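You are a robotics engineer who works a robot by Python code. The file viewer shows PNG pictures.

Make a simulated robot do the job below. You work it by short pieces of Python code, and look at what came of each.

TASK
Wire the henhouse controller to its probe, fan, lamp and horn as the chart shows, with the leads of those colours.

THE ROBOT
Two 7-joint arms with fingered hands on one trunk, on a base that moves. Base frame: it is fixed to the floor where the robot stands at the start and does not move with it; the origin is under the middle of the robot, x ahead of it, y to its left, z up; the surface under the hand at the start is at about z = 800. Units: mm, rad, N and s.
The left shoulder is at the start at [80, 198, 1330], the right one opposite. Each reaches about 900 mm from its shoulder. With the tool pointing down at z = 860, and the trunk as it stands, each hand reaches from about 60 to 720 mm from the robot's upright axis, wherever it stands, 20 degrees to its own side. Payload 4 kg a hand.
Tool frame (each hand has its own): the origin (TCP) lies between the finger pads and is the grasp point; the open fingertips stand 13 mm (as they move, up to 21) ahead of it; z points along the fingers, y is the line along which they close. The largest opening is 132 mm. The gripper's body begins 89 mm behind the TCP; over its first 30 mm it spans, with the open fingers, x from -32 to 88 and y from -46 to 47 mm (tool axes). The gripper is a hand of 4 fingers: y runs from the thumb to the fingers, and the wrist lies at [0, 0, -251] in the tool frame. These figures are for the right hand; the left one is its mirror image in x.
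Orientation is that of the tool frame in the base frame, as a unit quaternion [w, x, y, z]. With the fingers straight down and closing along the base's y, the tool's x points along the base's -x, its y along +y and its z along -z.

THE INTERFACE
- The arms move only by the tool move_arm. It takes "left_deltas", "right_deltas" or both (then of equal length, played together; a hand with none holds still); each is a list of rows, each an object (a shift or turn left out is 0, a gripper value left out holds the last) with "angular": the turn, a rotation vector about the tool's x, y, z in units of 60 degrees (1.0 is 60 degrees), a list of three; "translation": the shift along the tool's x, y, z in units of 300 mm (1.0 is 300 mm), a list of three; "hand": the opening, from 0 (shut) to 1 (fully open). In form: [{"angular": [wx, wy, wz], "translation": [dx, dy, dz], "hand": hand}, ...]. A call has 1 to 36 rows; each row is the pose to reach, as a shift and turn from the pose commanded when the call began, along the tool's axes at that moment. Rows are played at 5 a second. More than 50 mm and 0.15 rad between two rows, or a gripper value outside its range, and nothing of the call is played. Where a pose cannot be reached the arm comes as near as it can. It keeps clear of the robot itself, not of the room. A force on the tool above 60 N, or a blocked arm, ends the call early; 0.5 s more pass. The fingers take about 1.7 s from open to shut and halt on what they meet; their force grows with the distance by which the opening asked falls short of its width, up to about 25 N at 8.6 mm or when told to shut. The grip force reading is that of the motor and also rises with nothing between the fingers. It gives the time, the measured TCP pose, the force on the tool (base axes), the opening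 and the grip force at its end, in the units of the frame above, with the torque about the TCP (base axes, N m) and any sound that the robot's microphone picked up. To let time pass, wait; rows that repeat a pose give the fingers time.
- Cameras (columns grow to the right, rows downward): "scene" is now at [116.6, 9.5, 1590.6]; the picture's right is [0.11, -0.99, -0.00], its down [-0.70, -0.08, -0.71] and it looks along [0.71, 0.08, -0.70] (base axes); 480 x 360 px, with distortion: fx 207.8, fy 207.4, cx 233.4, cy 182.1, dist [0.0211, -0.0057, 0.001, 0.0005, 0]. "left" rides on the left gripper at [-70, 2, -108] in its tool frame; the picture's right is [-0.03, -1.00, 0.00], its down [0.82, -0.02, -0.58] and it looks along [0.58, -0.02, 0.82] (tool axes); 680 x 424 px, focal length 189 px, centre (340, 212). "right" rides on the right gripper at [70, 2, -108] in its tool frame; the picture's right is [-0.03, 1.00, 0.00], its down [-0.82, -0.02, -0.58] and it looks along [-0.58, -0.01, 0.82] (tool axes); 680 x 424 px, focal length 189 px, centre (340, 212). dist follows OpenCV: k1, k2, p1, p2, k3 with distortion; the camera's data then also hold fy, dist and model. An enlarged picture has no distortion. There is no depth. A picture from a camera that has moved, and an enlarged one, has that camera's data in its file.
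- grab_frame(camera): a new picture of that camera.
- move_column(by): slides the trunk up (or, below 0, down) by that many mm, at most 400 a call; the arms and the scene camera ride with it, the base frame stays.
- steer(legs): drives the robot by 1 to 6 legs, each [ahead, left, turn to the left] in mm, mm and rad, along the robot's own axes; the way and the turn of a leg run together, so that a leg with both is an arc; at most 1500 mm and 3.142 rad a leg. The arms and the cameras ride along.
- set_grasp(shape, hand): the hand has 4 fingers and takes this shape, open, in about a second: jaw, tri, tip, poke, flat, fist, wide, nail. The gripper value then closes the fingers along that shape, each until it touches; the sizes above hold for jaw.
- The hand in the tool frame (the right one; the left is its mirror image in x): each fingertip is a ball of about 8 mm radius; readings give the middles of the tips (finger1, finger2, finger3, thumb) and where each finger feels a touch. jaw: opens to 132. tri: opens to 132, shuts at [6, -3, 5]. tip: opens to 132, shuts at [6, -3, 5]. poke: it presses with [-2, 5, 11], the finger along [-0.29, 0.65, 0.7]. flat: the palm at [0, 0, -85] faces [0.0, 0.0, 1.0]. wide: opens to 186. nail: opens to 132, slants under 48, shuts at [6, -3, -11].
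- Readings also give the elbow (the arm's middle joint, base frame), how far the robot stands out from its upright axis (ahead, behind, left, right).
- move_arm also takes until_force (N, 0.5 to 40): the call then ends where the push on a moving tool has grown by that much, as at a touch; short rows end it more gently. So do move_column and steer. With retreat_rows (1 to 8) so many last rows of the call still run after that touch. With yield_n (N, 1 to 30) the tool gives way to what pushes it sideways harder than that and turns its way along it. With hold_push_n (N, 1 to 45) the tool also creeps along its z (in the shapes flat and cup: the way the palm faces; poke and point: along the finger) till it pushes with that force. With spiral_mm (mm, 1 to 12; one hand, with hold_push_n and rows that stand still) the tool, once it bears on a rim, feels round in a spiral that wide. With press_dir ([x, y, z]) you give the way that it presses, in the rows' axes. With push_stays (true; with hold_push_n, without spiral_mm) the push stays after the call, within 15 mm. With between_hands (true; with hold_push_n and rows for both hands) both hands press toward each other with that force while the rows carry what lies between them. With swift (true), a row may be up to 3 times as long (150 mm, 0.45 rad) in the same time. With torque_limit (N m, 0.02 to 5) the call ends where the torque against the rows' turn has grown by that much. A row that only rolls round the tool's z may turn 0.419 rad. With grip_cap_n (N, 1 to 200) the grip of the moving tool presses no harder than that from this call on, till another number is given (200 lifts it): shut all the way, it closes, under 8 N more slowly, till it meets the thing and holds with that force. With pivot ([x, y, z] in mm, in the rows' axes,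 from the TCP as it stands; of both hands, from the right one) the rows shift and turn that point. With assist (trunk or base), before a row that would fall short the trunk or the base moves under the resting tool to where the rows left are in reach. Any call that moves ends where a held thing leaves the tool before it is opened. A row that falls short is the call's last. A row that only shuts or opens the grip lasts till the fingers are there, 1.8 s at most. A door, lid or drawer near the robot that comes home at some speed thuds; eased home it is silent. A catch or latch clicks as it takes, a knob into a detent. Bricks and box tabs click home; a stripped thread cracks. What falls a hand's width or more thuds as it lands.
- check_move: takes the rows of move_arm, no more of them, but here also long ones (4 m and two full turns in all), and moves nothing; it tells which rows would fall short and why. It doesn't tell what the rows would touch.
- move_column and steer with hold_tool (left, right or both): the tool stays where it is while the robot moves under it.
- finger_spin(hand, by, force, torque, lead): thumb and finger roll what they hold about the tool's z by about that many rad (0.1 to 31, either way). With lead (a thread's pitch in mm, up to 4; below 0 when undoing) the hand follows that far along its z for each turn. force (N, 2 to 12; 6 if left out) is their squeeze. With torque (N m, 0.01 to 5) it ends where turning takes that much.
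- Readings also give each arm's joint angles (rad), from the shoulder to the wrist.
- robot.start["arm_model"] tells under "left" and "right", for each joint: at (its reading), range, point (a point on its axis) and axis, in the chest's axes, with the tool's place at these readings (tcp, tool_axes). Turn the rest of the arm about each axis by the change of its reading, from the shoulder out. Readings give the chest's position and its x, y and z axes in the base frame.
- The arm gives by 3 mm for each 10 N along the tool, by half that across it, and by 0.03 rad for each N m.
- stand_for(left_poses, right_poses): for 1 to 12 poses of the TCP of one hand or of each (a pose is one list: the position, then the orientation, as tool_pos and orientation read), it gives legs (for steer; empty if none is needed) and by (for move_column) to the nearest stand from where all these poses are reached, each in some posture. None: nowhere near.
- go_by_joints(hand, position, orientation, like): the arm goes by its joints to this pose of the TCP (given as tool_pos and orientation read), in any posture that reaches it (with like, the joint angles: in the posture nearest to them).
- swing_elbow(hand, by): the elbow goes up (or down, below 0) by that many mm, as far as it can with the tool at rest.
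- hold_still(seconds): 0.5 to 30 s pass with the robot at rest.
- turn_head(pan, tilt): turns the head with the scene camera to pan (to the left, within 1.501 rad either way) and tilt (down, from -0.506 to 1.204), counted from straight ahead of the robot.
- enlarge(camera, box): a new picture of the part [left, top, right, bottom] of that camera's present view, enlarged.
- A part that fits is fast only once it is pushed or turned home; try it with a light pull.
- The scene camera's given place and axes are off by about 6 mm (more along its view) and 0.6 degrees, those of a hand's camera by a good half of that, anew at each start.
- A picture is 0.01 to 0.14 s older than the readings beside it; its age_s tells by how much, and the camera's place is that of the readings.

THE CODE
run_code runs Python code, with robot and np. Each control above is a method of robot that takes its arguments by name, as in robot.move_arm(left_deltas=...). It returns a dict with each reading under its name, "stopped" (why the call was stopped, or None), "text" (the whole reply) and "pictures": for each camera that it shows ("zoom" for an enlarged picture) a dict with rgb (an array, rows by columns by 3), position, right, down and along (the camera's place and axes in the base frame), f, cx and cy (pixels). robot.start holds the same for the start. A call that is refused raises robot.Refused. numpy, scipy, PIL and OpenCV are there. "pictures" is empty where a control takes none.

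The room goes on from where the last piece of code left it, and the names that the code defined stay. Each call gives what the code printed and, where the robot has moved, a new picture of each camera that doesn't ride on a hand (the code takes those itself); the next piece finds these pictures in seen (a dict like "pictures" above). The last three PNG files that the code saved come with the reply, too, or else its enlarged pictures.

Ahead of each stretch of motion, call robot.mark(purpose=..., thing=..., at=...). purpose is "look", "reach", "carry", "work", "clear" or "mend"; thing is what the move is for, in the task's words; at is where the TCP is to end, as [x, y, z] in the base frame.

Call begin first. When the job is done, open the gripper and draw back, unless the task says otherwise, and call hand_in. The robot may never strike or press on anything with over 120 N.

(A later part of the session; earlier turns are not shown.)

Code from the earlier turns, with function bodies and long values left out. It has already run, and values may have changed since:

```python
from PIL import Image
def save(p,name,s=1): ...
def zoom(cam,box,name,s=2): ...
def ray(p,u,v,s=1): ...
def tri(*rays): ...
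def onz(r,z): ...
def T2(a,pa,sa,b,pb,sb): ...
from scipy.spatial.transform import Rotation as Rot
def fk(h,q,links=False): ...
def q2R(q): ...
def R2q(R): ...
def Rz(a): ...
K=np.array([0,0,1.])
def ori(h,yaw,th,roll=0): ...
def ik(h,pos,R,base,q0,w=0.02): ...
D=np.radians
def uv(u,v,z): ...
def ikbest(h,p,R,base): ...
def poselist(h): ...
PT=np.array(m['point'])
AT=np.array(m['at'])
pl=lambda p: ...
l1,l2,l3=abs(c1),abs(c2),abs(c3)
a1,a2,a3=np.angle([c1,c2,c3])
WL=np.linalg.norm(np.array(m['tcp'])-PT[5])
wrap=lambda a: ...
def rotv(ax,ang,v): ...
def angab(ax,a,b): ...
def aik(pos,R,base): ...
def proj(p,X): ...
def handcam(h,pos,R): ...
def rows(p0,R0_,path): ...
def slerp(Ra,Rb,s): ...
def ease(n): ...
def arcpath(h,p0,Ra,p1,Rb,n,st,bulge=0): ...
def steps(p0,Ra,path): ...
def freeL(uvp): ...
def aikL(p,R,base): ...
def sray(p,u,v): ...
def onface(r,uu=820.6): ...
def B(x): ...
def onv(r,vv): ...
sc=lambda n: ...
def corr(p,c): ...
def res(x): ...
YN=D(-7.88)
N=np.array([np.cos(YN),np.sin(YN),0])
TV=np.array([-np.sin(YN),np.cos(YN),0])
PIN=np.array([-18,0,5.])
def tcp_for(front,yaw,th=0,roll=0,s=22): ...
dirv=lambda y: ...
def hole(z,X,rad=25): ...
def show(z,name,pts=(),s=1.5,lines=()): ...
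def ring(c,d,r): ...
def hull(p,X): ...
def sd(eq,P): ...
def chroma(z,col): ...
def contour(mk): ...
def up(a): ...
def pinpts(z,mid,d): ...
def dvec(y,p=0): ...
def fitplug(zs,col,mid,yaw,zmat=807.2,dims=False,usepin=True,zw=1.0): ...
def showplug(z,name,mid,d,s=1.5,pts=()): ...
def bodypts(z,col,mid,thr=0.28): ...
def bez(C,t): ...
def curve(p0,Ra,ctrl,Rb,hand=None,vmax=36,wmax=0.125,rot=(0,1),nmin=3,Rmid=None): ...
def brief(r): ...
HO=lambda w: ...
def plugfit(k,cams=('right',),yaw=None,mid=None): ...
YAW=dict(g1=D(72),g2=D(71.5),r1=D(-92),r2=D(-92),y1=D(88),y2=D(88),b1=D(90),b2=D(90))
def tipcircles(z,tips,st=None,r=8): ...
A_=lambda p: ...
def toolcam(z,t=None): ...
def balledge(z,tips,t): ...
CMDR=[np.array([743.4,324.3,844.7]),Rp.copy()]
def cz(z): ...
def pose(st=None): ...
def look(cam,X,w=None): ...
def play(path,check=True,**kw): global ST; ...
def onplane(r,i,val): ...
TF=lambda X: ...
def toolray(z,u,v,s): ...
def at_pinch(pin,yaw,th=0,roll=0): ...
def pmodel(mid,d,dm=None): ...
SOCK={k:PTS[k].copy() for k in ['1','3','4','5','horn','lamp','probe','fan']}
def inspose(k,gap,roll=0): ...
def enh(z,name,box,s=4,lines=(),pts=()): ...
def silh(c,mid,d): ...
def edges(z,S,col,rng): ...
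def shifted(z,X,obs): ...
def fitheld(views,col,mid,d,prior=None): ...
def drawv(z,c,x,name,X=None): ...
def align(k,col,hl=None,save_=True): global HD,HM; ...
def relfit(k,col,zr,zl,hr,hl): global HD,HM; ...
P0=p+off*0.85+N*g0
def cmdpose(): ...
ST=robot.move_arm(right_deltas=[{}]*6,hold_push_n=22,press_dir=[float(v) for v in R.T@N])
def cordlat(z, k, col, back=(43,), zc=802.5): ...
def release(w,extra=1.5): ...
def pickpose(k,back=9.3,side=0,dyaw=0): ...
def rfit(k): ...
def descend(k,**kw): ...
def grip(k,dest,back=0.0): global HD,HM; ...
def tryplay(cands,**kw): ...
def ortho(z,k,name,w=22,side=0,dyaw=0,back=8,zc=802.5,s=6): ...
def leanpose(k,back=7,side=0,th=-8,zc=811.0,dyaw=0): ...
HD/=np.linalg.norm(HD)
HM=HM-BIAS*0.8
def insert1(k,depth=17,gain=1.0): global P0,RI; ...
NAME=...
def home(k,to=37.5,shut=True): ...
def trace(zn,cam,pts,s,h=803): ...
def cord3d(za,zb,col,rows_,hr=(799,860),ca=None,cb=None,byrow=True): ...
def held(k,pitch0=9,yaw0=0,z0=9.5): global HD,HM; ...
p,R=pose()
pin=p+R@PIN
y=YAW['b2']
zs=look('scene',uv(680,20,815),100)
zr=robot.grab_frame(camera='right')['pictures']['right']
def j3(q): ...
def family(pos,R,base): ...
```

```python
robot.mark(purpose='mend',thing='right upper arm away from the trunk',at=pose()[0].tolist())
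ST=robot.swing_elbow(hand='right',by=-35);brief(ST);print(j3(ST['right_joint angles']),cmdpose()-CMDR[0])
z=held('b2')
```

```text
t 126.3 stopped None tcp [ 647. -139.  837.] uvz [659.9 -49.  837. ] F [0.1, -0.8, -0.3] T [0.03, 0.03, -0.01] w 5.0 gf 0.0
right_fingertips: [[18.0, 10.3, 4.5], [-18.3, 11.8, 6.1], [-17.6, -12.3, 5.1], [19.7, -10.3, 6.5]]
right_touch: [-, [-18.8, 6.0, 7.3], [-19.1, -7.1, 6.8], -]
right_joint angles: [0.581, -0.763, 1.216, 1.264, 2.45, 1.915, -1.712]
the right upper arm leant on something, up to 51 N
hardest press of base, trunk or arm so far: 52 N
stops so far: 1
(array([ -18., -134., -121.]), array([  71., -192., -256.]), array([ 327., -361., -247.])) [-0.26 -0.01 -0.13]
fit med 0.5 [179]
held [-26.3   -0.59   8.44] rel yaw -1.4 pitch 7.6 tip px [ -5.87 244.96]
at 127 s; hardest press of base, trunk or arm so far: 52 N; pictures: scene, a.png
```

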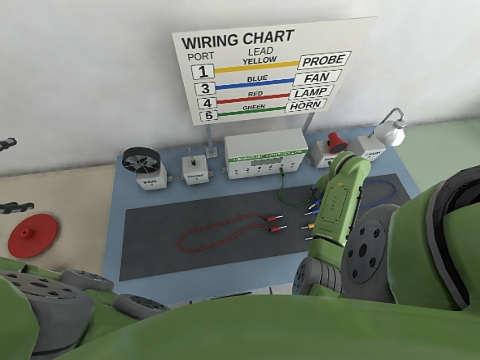

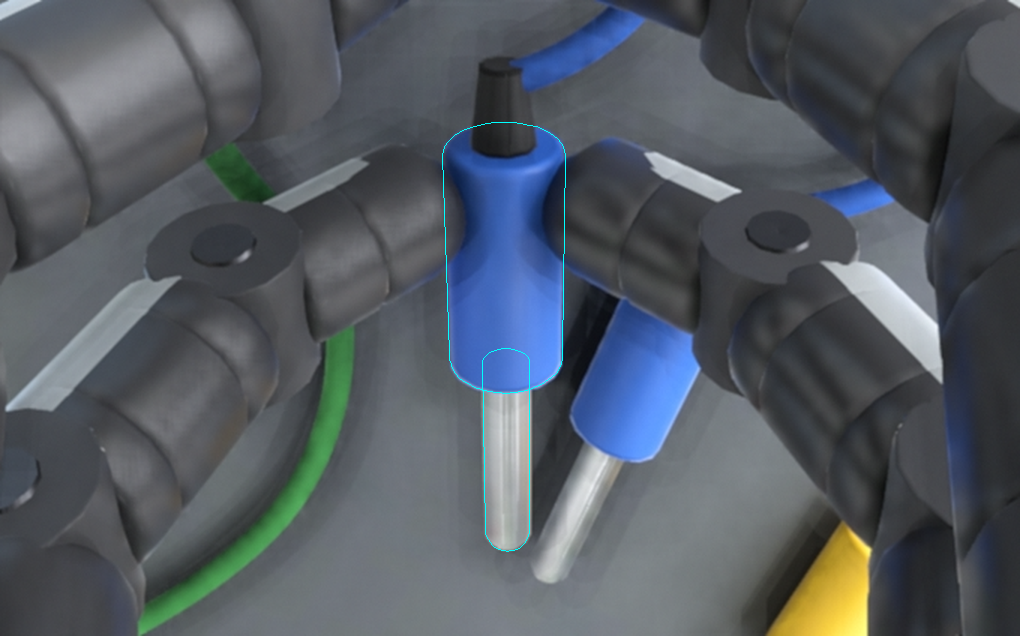

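```python
print(ST['text']);print(CMDR,HM,HD);print({k:B(v) for k,v in SOCK.items()});print(NAME)
```

```text
t: 126.3
left_tool_pos: [802.7, 682.4, 1151.1]
left_orientation: [0.235, -0.539, 0.75, -0.303]
left_ft_force: [1.3, -0.3, 0.2]
left_wrist_torque: [0.01, 0.02, 0.02]
left_width: 131.9
left_gripper_force: 0.0
left_shape: jaw
left_fingertips: [[-18.0, 73.7, 5.5], [18.0, 73.8, 4.9], [18.0, -74.0, 5.1], [-17.7, -74.2, 4.6]]
left_joint angles: [1.093, -0.354, 1.255, 1.62, 2.798, 2.749, -1.894]
left_elbow: [513.8, 563.5, 1098.5]
right_tool_pos: [647.0, -139.0, 837.0]
right_orientation: [0.045, 0.825, -0.56, 0.066]
right_ft_force: [0.1, -0.8, -0.3]
right_wrist_torque: [0.03, 0.03, -0.01]
right_width: 5.0
right_gripper_force: 0.0
right_shape: tip
right_fingertips: [[18.0, 10.3, 4.5], [-18.3, 11.8, 6.1], [-17.6, -12.3, 5.1], [19.7, -10.3, 6.5]]
right_touch: [-, [-18.8, 6.0, 7.3], [-19.1, -7.1, 6.8], -]
right_joint angles: [0.581, -0.763, 1.216, 1.264, 2.45, 1.915, -1.712]
right_elbow: [396.1, 99.5, 1077.1]
the right upper arm leant on something, up to 51 N
trunk travel left (down, up): [-744.0, 96.0]
robot x, y, heading: [352.5, 297.8, -0.131]
stands out: [467.0, 275.0, 548.0, 465.0]
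chest position: [354.1, 298.7, 1334.6]
chest axes: [[0.9917, -0.1287, -0.0009], [0.1287, 0.9917, -0.0004], [0.0009, 0.0003, 1.0]]
head pan, tilt: [-0.148, 1.098]
hardest press of base, trunk or arm so far: 52 N
stops so far: 1
[array([ 647.9 , -137.8 ,  837.29]), array([[ 0.36, -0.93,  0.06],
       [-0.92, -0.37, -0.15],
       [ 0.16,  0.  , -0.99]])] [-26.3   -0.59   8.44] [-0.99 -0.02 -0.13]
{'1': array([803.5, 262.3, 843. ]), '3': array([803.7, 171.4, 843. ]), '4': array([803.8, 126.1, 843. ]), '5': array([803.8,  80.9, 843. ]), 'horn': array([ 804. , -123.2,  843.5]), 'lamp': array([ 803.6, -294.8,  843. ]), 'probe': array([803.8, 421. , 843. ]), 'fan': array([803.9, 592.7, 843. ])}
{'horn': 'green plug into the horn', '3': 'blue plug into port 3', 'fan': 'blue plug into the fan', '1': 'yellow plug into port 1', 'probe': 'yellow plug into the probe', '4': 'red plug into port 4', 'lamp': 'red plug into the lamp'}
at 127 s; hardest press of base, trunk or arm so far: 52 N; pictures: none, as the robot has not moved
```

```python
z=look('scene',uv(660,0,810),240);show(z,'a.png',s=2)
z=robot.grab_frame(camera='right')['pictures']['right'];Image.fromarray(np.asarray(z['rgb']).astype(np.uint8)).resize((1360,848),Image.LANCZOS).save('b.png')
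z=robot.grab_frame(camera='left')['pictures']['left'];Image.fromarray(np.asarray(z['rgb']).astype(np.uint8)).resize((1360,848),Image.LANCZOS).save('c.png')
def inspose2(k,gap,roll=0,hm=None):
    hm=HM if hm is None else hm
    dy=np.arctan2(HD[1],np.hypot(HD[0],HD[2]));th=np.arctan2(HD[2],-HD[0])
    R=Rot.from_rotvec(N*roll).as_matrix()@ori('right',YN-dy,th)
    return SOCK[k]-N*gap-R@(hm+HD*44.8),R
BIAS=np.array([2.8,0,-2.7])
pT,RT=inspose2('3',10,hm=HM+BIAS);print(B(pT),RT@HD,N)
p,R=pose();base=(354.1,298.7,-0.129,1334.6)
path=curve(p,R,[uv(705,-48,880),uv(735,-20,900),uv(712,90,900),pT-N*12+K*35,pT],RT,vmax=30,wmax=0.125,rot=(0.03,0.85))
for a,Rr,_ in path:
    f=family(a,Rr,base);mg,q=aik(a,Rr,base);print(B(a),B(a+Rr@PIN),B(a+Rr@(HM+HD*44.8)),f[:3],round(mg,2),j3(q)[0])
```

```text
[726.4 171.4 851.8] [ 0.99 -0.14 -0.  ] [ 0.99 -0.14  0.  ]
[671.2 -47.  847.3] [663.3 -32.  839.5] [640.1  15.  833.6] (307, -239, np.float64(0.55)) 0.61 [  27. -165. -156.]
[680.6 -44.7 856. ] [673.8 -29.1 848.2] [654.5  19.6 842.3] (315, -231, np.float64(0.53)) 0.6 [  12. -159. -149.]
[688.6 -40.8 863.4] [683.3 -24.7 855.6] [668.5  25.6 849.7] (323, -223, np.float64(0.5)) 0.63 [   9. -160. -148.]
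[695.5 -35.3 869.7] [691.9 -18.7 861.9] [682.3  32.9 856.2] (329, -217, np.float64(0.46)) 0.61 [   7. -162. -148.]
[701.2 -28.1 875.1] [699.5 -11.2 867.4] [695.9  41.1 861.7] (335, -211, np.float64(0.43)) 0.58 [   6. -164. -147.]
[706.  -19.4 879.7] [706.4  -2.4 872. ] [709.1  50.  866.4] (340, -207, np.float64(0.4)) 0.54 [   5. -167. -147.]
[709.8  -9.1 883.5] [712.4   7.7 875.8] [721.8  59.3 870.3] (345, -203, np.float64(0.36)) 0.5 [   4. -169. -148.]
[712.7   2.5 886.6] [717.5  18.9 878.9] [733.8  68.8 873.5] (348, -200, np.float64(0.33)) 0.46 [   4. -172. -148.]
[714.9  15.4 888.9] [721.9  31.  881.3] [744.8  78.2 876. ] (352, -197, np.float64(0.29)) 0.43 [  -3. -173. -144.]
[716.4  29.4 890.4] [725.4  43.9 882.9] [754.7  87.5 877.7] (354, -196, np.float64(0.25)) 0.42 [  -3. -176. -145.]
[717.3  44.3 891.3] [728.3  57.3 883.8] [763.3  96.5 878.7] (356, -195, np.float64(0.22)) 0.38 [  -3. -179. -145.]
[717.8  59.8 891.5] [730.5  71.2 884. ] [770.5 105.3 879. ] (358, -194, np.float64(0.18)) 0.34 [  -3. -182. -146.]
[718.   75.6 890.9] [732.1  85.3 883.5] [776.3 113.8 878.6] (359, -195, np.float64(0.15)) 0.33 [  -8. -184. -143.]
[718.   91.7 889.6] [733.2  99.5 882.2] [780.7 122.  877.5] (360, -196, np.float64(0.12)) 0.34 [  -8. -187. -143.]
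[718.  107.5 887.6] [734.1 113.4 880.2] [784.  130.  875.5] (360, -198, np.float64(0.08)) 0.32 [  -7. -190. -144.]
[718.1 123.  884.6] [734.8 127.1 877.3] [786.2 137.9 872.6] (361, -201, np.float64(0.05)) 0.3 [  -5. -193. -145.]
[718.5 137.8 880.6] [735.5 140.1 873.3] [787.8 145.6 868.7] (361, -205, np.float64(0.02)) 0.33 [  -9. -196. -143.]
[719.5 151.8 875.1] [736.7 152.5 867.8] [789.2 153.2 863.2] (362, -211, np.float64(-0.01)) 0.37 [  -6. -198. -145.]
[722.1 166.  865. ] [739.3 166.4 857.7] [791.9 166.  853.2] (366, -221, np.float64(-0.04)) 0.37 [  -4. -201. -146.]
[726.4 171.4 851.8] [743.6 171.9 844.5] [796.2 171.5 840. ] (370, -234, np.float64(-0.06)) 0.44 [   6. -202. -151.]
at 127 s; hardest press of base, trunk or arm so far: 52 N; pictures: a.png, b.png, c.png
```

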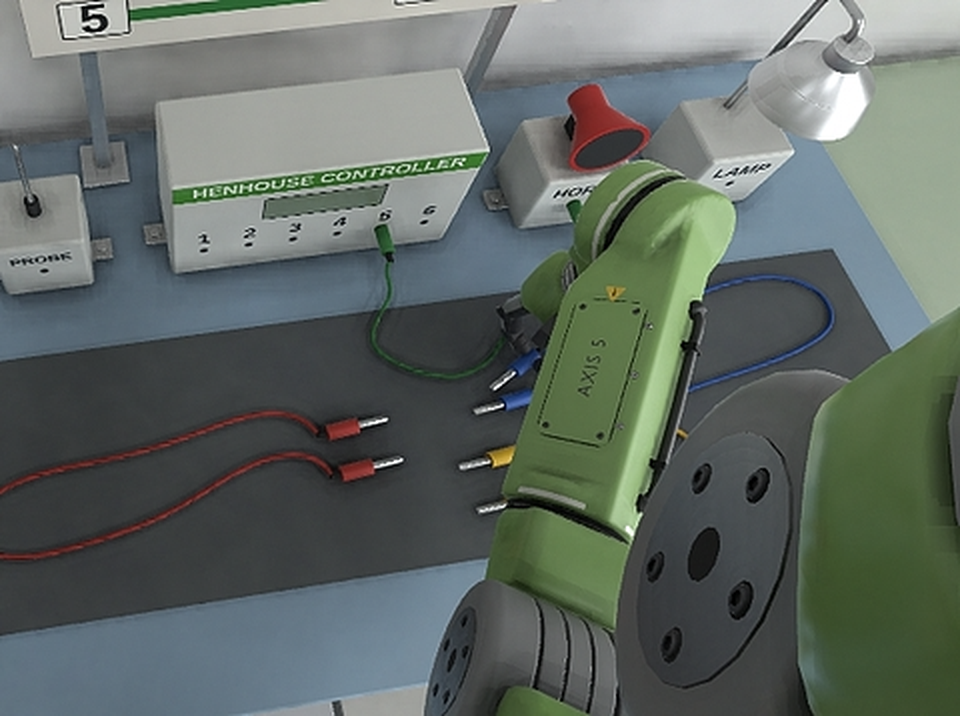

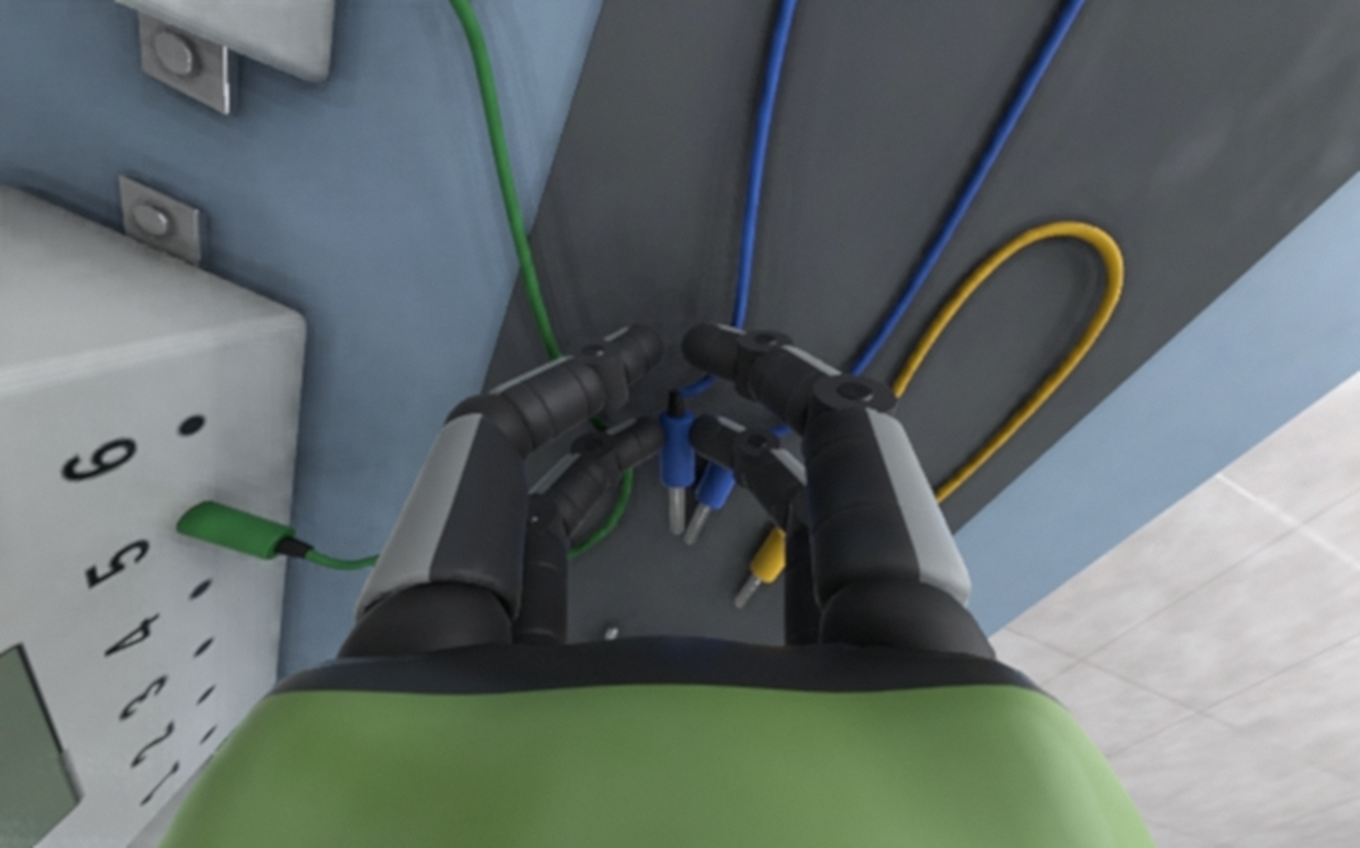

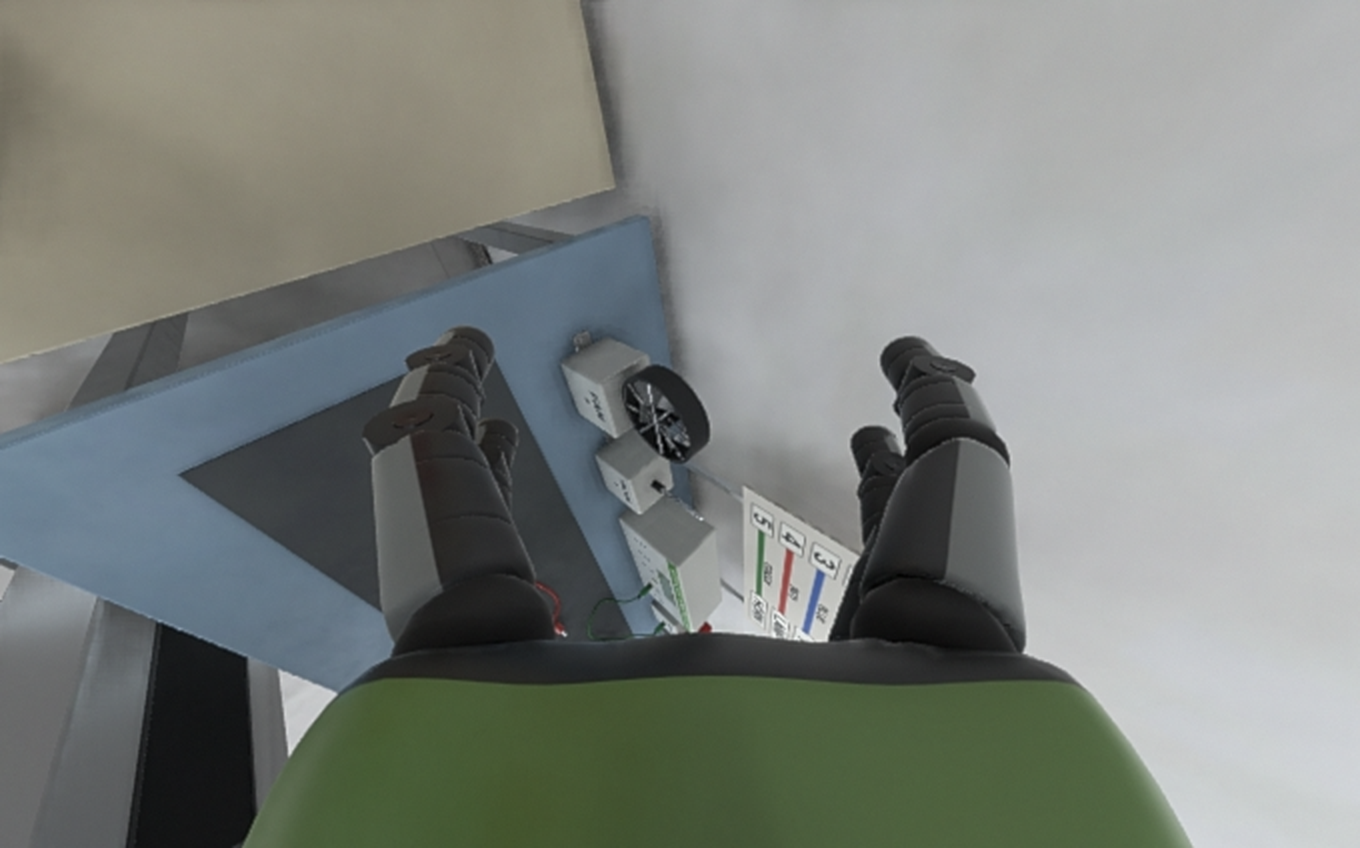

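```python
path=curve(p,R,[uv(712,-48,880),uv(742,-25,897),uv(712,90,897),pT-N*12+K*35,pT],RT,vmax=30,wmax=0.125,rot=(0.03,0.85))
print(max(B(a+Rr@(HM+HD*44.8))[0] for a,Rr,_ in path))
robot.mark(purpose='carry',thing=NAME['3'],at=pT.tolist())
play(path);print(j3(ST['right_joint angles']))
zr,zl=align('3','b');p,R=pose()
showplug(zr,'a.png',p+R@HM,R@HD,pts=[SOCK['3']]);showplug(zl,'b.png',p+R@HM,R@HD,pts=[SOCK['3']])
```

```text
796.2
t 131.1 stopped None tcp [741.2  70.9 852.5] uvz [724.5 171.8 852.5] F [-0.2, 0.3, -0.2] T [-0.01, 0.02, -0.01] w 4.9 gf 0.2
right_fingertips: [[18.0, 10.3, 4.5], [-18.5, 11.1, 4.7], [-17.6, -12.3, 5.1], [19.7, -10.3, 6.5]]
right_touch: [-, [-19.2, 6.5, 7.1], [-18.1, -5.5, 6.7], -]
right_joint angles: [-0.061, -0.309, 0.836, 1.326, 2.059, 2.63, 0.525]
the right upper arm leant on something, up to 48 N
hardest press of base, trunk or arm so far: 52 N
stops so far: 1
meas-cmd [-1.84  0.68  0.69] [-0.    0.2  -0.26]
(array([  28., -201., -160.]), array([ 144., -194., -287.]), array([ 446., -175., -236.]))
holes [318.71 319.5 ] [425.   163.89]
at 131 s; hardest press of base, trunk or arm so far: 52 N; pictures: scene, a.png, b.png
```

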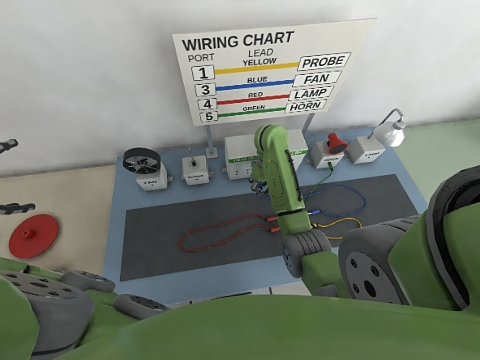

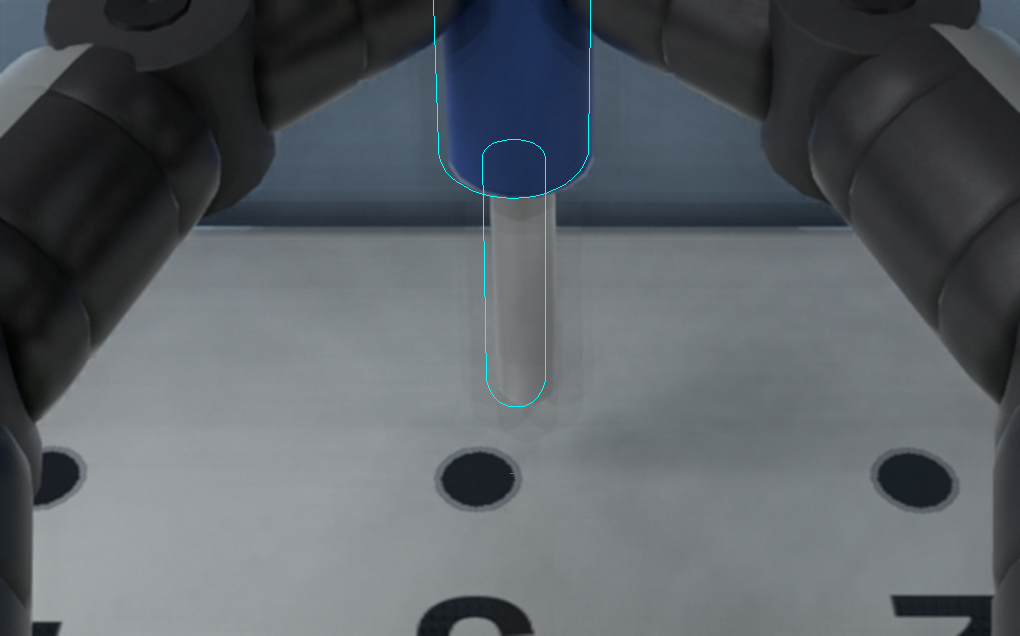

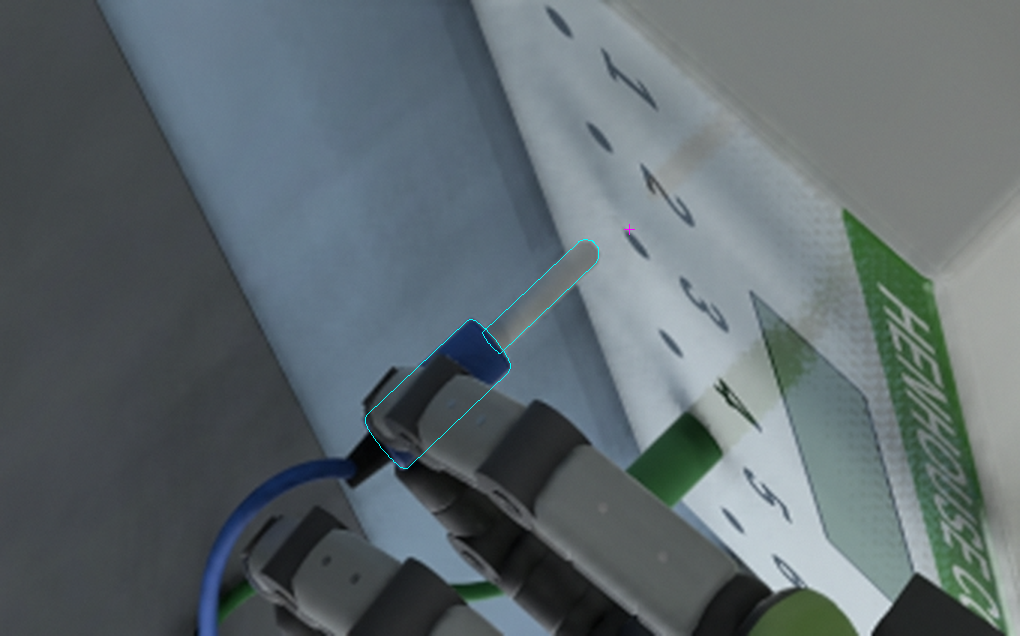

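```python
HM_b,HD_b=HM.copy(),HD.copy()
x=relfit('3','b',zr,zl,np.array([318.71,319.5]),np.array([425,163.5]));print(HM,HD)
```

```text
fit med 0.76 [180, 102]
socket [803.7 167.5 843.7] tip-socket [-7.1  4.9 -4.3] yaw err 0.6 pitch 0.5 mid tool [-26.89  -0.13   9.34]
[-26.89  -0.13   9.34] [-0.99 -0.01 -0.14]
at 131 s; hardest press of base, trunk or arm so far: 52 N; pictures: a.png, b.png
```

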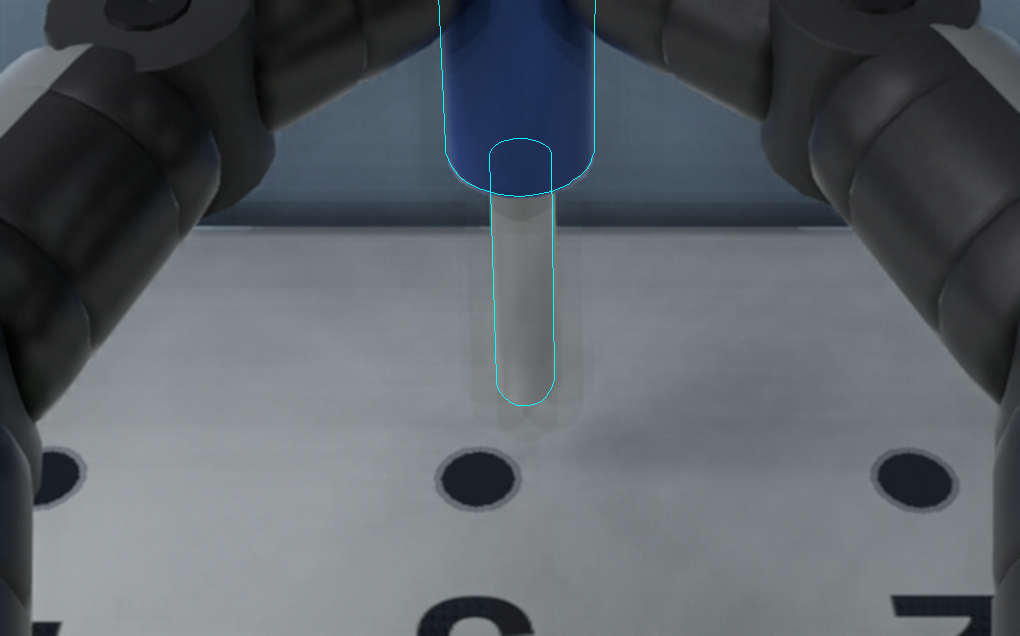

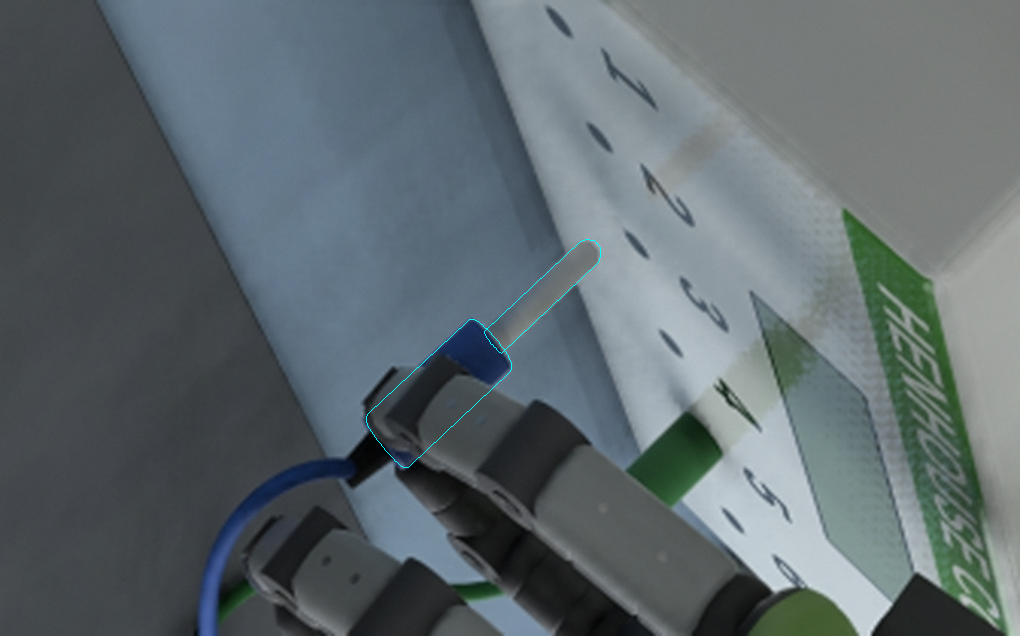

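```python
def insertA(k,depth=10):
    global P0,RI
    p,R=pose();d=R@HD;ax=np.cross(d,N);RI=Rot.from_rotvec(ax/ max(np.linalg.norm(ax),1e-9)*np.arcsin(np.linalg.norm(ax))).as_matrix()@R
    P0=SOCK[k]-RI@(HM+44.8*HD);g0=(SOCK[k]-(p+R@(HM+44.8*HD)))@N
    robot.mark(purpose='work',thing=NAME[k],at=(P0+N*30).tolist())
    ds=[-g0*.7,-g0*.35,0,3,(3+depth)/2,depth]
    play([(P0+N*s_,RI,None) for s_ in ds],until_force=5)
    print('depth',(np.array(ST['right_tool_pos'])-P0)@N)
    if ST['stopped']: CMDR[0]=P0+N*((cmdpose()-P0)@N)
    p,R=pose();zr=look('right',SOCK[k]-N*20,150);showplug(zr,'a.png',p+R@HM,R@HD);zl=look('left',SOCK[k]-N*30,56);show(zl,'b.png')
insertA('3',11)
```

```text
t 132.7 stopped None tcp [758.8  63.2 857. ] uvz [743.  166.6 857. ] F [-0.6, -0.1, -0.3] T [0.01, -0.01, -0.01] w 4.7 gf 0.0
right_fingertips: [[18.0, 10.3, 4.5], [-18.5, 11.1, 4.7], [-17.6, -12.3, 5.1], [19.7, -10.3, 6.5]]
right_touch: [-, [-18.7, 6.1, 7.1], [-18.8, -5.9, 7.1], -]
right_joint angles: [-0.042, -0.239, 0.84, 1.25, 2.044, 2.649, 0.501]
hardest press of base, trunk or arm so far: 52 N
stops so far: 1
meas-cmd [-1.74 -0.43  0.25] [-0.14  0.28 -0.29]
depth 9.338429643936013
at 133 s; hardest press of base, trunk or arm so far: 52 N; pictures: scene, a.png, b.png
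```

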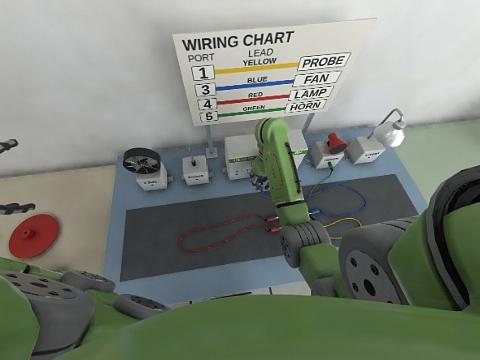

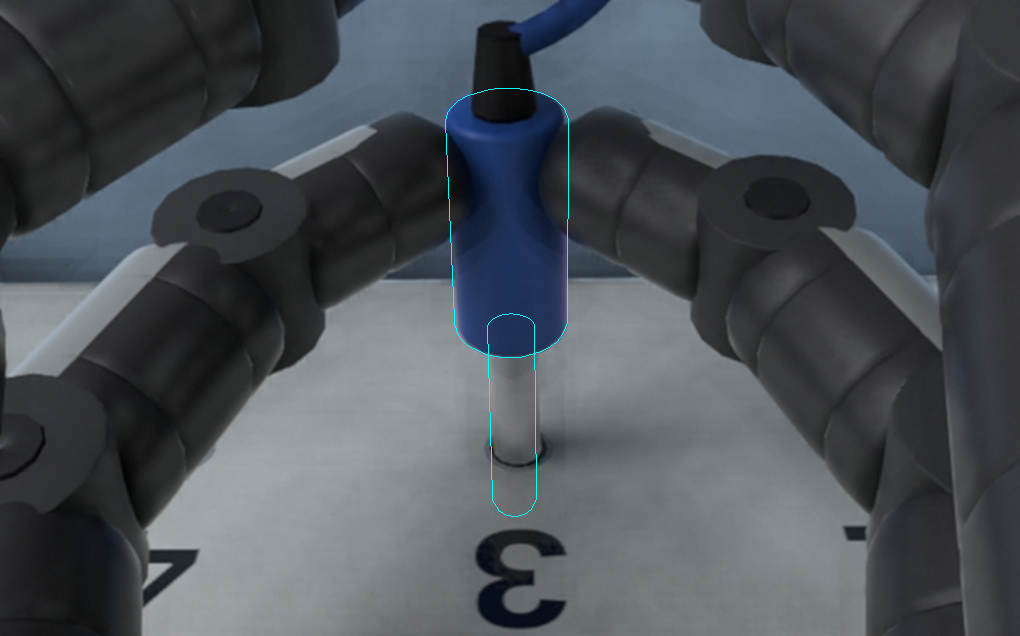

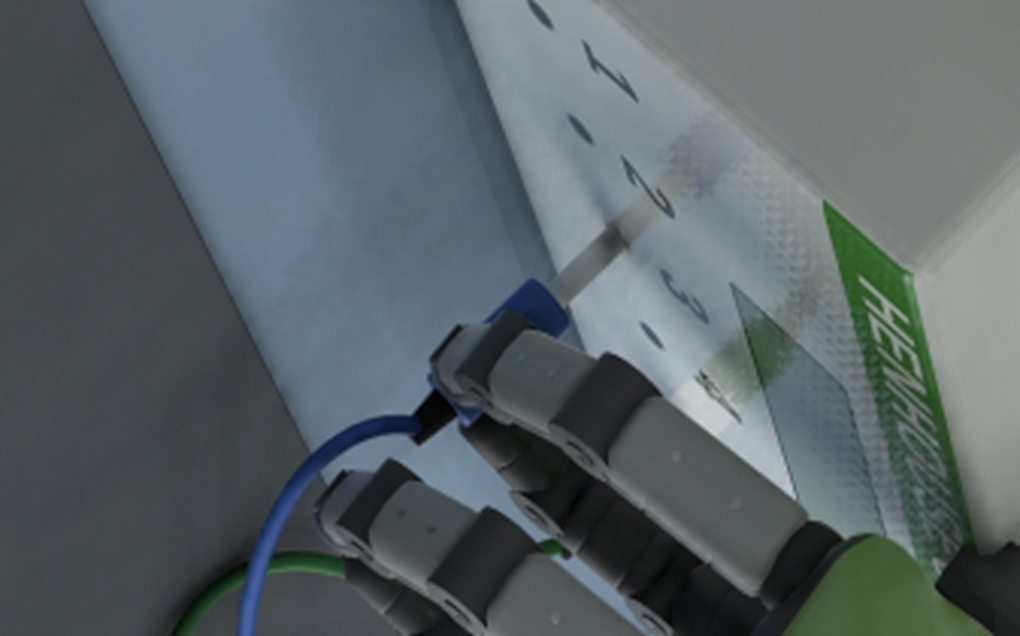

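```python
def upright(k,to=18,drop=1.5,th_end=1,n=3):
    global P0,RI,HM,HD
    p,R=pose();s0=(p-P0)@N;pin0=P0+RI@PIN
    th0=np.arcsin(RI[:,2]@N);dth=D(th_end)-th0
    ax=RI[:,1]*np.sign(np.cross(RI[:,1],RI[:,2])@N)
    path=[]
    for i in range(1,n+1):
        s=i/n;Rr=Rot.from_rotvec(ax*dth*s).as_matrix()@RI
        path.append((pin0+N*(s0+(to-s0)*s)-K*drop*s-Rr@PIN,Rr,None))
    play(path,until_force=7)
    if ST['stopped']: print('STOPPED');return False
    Rn=path[-1][1];Pn=path[-1][0]-N*to
    HM=Rn.T@(P0+RI@HM-Pn);HD=Rn.T@RI@HD;P0,RI=Pn,Rn
    return True
def squeeze():
    p,R=pose();play([(p,R,0.0)],check=False)
ok=upright('3')
if ok: squeeze()
p,R=pose();zr=look('right',SOCK['3']-N*20,150);showplug(zr,'a.png',p+R@HM,R@HD);zl=look('left',SOCK['3']-N*30,56);show(zl,'b.png')
```

```text
t 133.8 stopped None tcp [764.9  61.9 852.2] uvz [749.2 166.2 852.2] F [-5.4, 0.5, -0.2] T [0.04, 0.04, -0.04] w 4.8 gf 0.1
right_fingertips: [[18.0, 10.3, 4.5], [-18.5, 11.1, 4.7], [-17.2, -10.6, 5.0], [19.7, -10.3, 6.5]]
right_touch: [-, [-17.9, 6.7, 6.8], [-19.5, -6.2, 6.4], -]
right_joint angles: [-0.049, -0.281, 0.703, 1.484, 2.208, 2.433, 0.675]
hardest press of base, trunk or arm so far: 52 N
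stops so far: 1
meas-cmd [-1.61 -0.89 -0.24] [ 0.09  0.42 -0.18]
t 134.7 stopped None tcp [765.8  62.2 854.8] uvz [750.  166.6 854.8] F [-1.1, 0.3, 2.0] T [0.0, 0.01, 0.0] w 0.0 gf 25.1
right_mean force: [-2.15, 0.21, 0.53]
right_fingertips: [[18.1, 6.5, 5.8], [-18.4, 12.3, 5.3], [-17.9, -10.9, 6.2], [19.1, -5.5, 6.5]]
right_touch: [-, [-17.6, 5.8, 7.8], [-18.9, -5.5, 7.7], -]
right_joint angles: [-0.049, -0.279, 0.703, 1.484, 2.208, 2.429, 0.675]
hardest press of base, trunk or arm so far: 52 N
stops so far: 1
meas-cmd [-0.71 -0.59  2.36] [ 0.08  0.31 -0.18]
at 135 s; hardest press of base, trunk or arm so far: 52 N; pictures: scene, a.png, b.png
```

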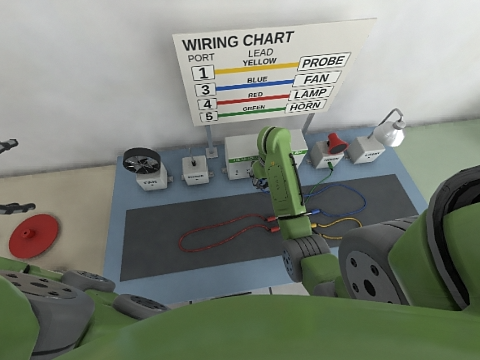

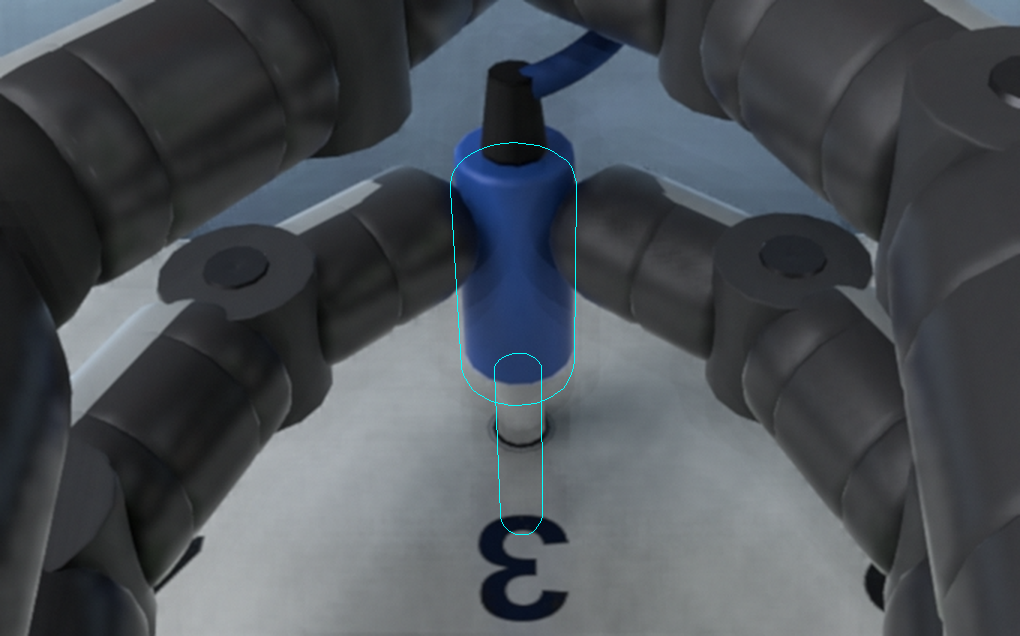

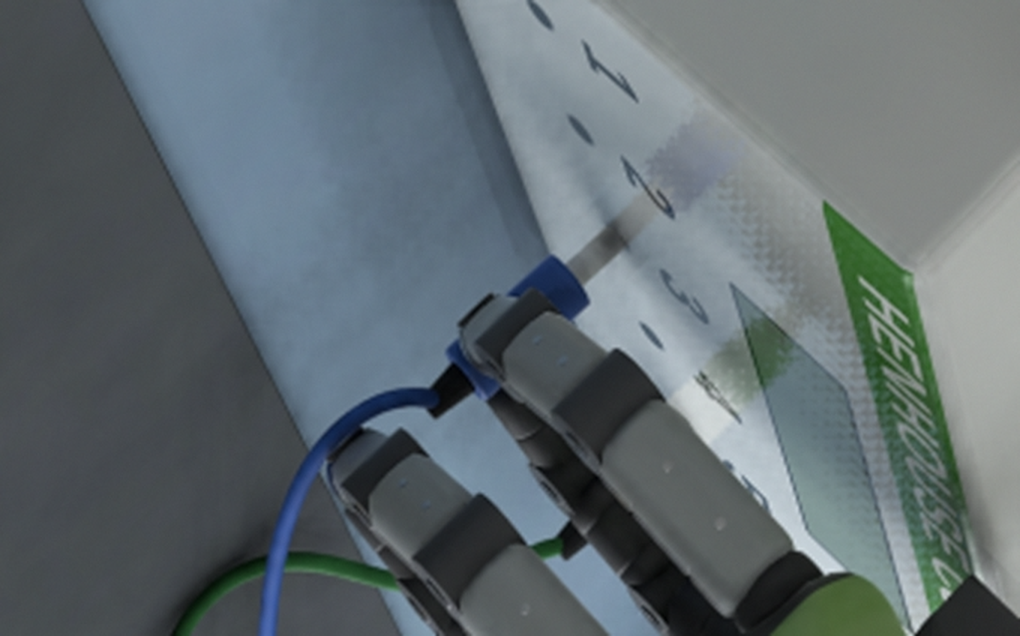

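```python
def push(k,to=38.5,drop=1.0):
    global P0
    p,R=pose();s0=(p-P0)@N;P0=P0-K*drop
    play([(P0+N*s_,RI,None) for s_ in list(np.arange(s0+4,to-1,4))+[to,to]],until_force=24,check=False)
    if ST['stopped']: CMDR[0]=P0+N*((cmdpose()-P0)@N)
    print('depth',(np.array(ST['right_tool_pos'])-P0)@N,'cmd',(CMDR[0]-P0)@N)
    zr=look('right',SOCK[k]-N*20,150);show(zr,'a.png');zl=look('left',SOCK[k]-N*20,56);show(zl,'b.png')
push('3')
```

```text
t 136.4 stopped None tcp [778.9  61.3 857.9] uvz [763.1 167.5 857.9] F [-20.0, 1.8, 11.5] T [0.01, -0.02, -0.08] w 0.0 gf 22.9
right_fingertips: [[18.1, 6.5, 5.8], [-18.4, 8.6, 4.0], [-17.7, -9.3, 5.5], [18.8, -2.9, 4.8]]
right_touch: [-, [-17.9, 5.9, 11.2], [-19.7, -5.7, 10.7], -]
right_joint angles: [-0.045, -0.215, 0.684, 1.433, 2.217, 2.423, 0.684]
hardest press of base, trunk or arm so far: 52 N
stops so far: 1
meas-cmd [-7.91  1.32  6.46] [0.08 0.19 0.05]
depth 30.47917969211712 cmd 38.49999999999995
at 136 s; hardest press of base, trunk or arm so far: 52 N; pictures: scene, a.png, b.png
```

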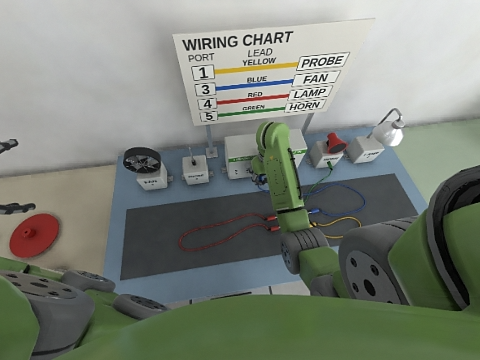

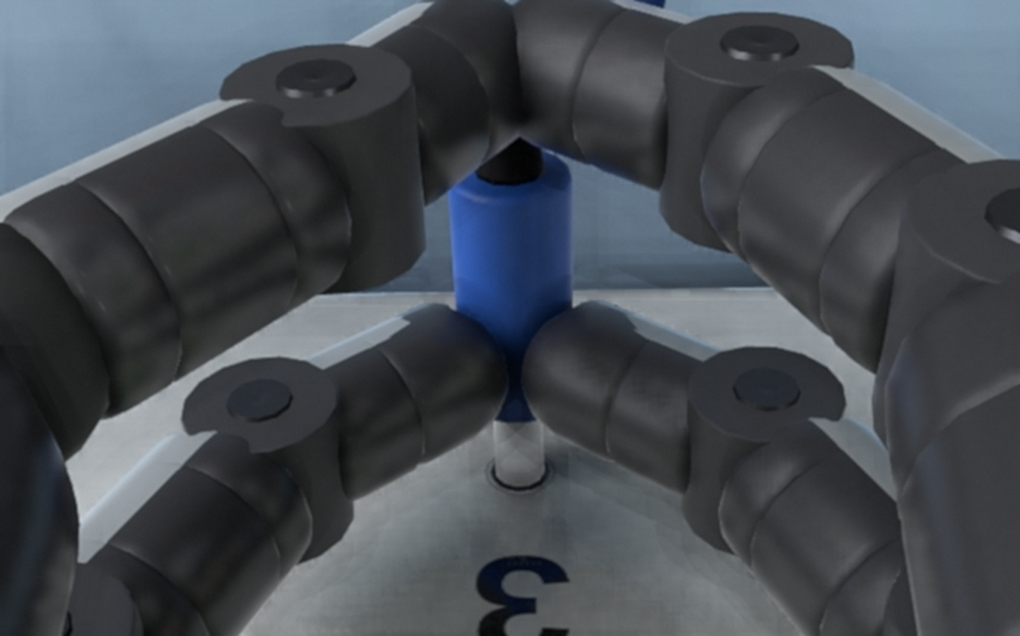

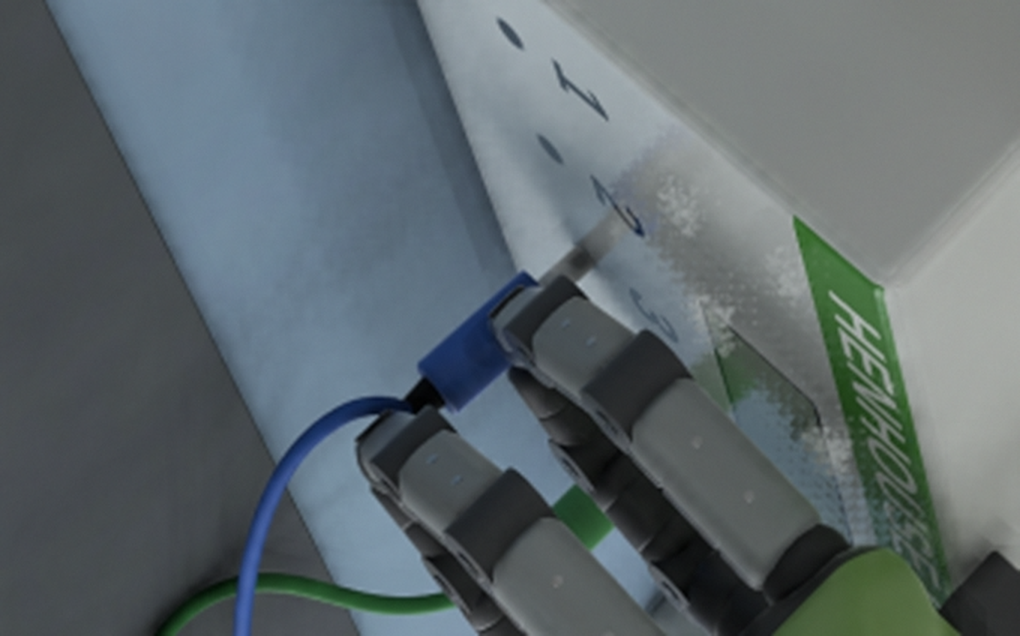

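```python
def sockfit(k,col,depth0=16):
    # plug partly in its socket: depth, yaw and pitch about the socket mouth, from both hand cameras
    zr=look('right',SOCK[k]-N*25,150);p,R=pose(ST);pc,Rc=pose()
    return zr
zr=look('right',SOCK['3']-N*25,150);zl=look('left',SOCK['3']-N*20,56)
for dep,n in ((16,'a'),):
    mid=SOCK['3']+N*(dep-44.8);showplug(zr,'a.png',mid,N,pts=[SOCK['3']]);showplug(zl,'b.png',mid,N,pts=[SOCK['3']])
print(B(P0),B(SOCK['3']))
```

```text
[732.7 167.3 851.4] [803.7 167.5 843.7]
at 136 s; hardest press of base, trunk or arm so far: 52 N; pictures: a.png, b.png
```

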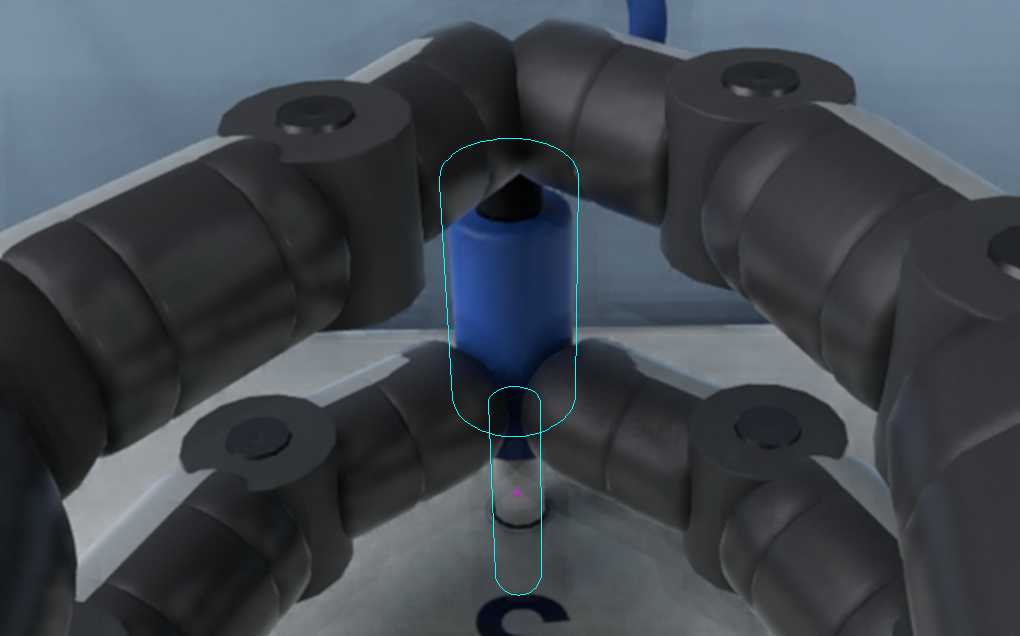

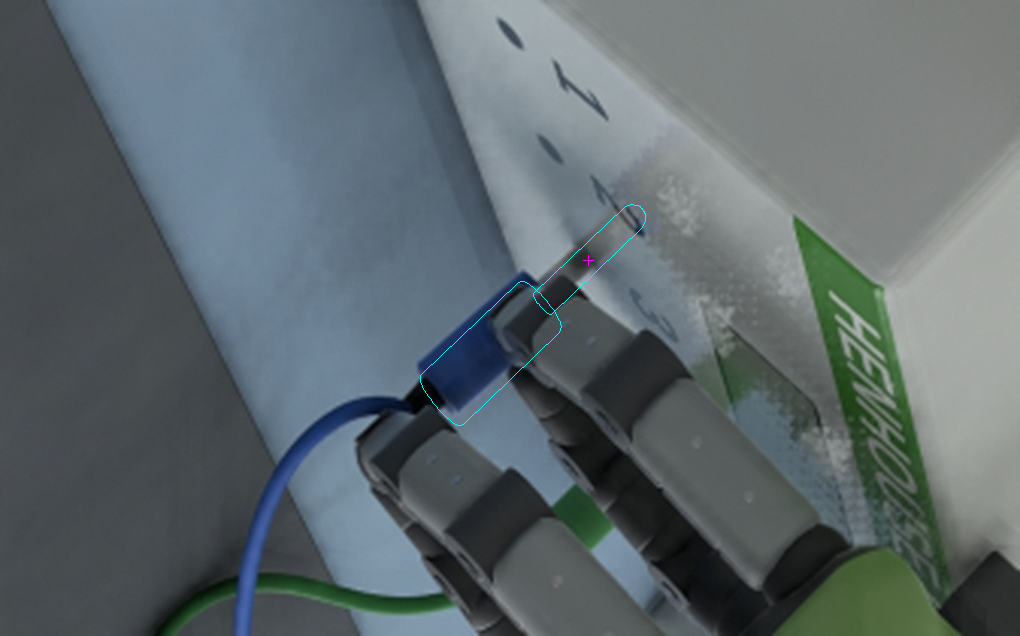

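```python
robot.mark(purpose='mend',thing=NAME['3'],at=uv(734,167.3,848.5).tolist())
PU=lambda u,z:uv(u,B(P0)[1],z)
play([(PU(764,856),RI,HO(22)),(PU(762,856),RI,HO(22)),(PU(753,854),RI,HO(22)),(PU(742,851),RI,HO(22)),(PU(734,848.5),RI,HO(22))],check=False)
zr=look('right',SOCK['3']-N*35,150);zl=look('left',SOCK['3']-N*30,56)
mid=SOCK['3']+N*(17-44.8);showplug(zr,'a.png',mid,N,pts=[SOCK['3']]);showplug(zl,'b.png',mid,N,pts=[SOCK['3']])
```

```text
t 137.9 stopped None tcp [749.9  64.5 848.9] uvz [734.  166.7 848.9] F [0.3, -0.2, 0.1] T [-0.02, 0.0, -0.03] w 22.9 gf 0.0
right_fingertips: [[17.7, 20.2, 4.6], [-18.3, 19.4, 4.8], [-17.5, -20.6, 5.1], [19.0, -18.3, 5.0]]
right_joint angles: [-0.049, -0.333, 0.695, 1.543, 2.22, 2.416, 0.689]
hardest press of base, trunk or arm so far: 52 N
stops so far: 1
meas-cmd [-0.11 -0.59  0.4 ] [ 0.07  0.08 -0.18]
at 138 s; hardest press of base, trunk or arm so far: 52 N; pictures: scene, a.png, b.png
```

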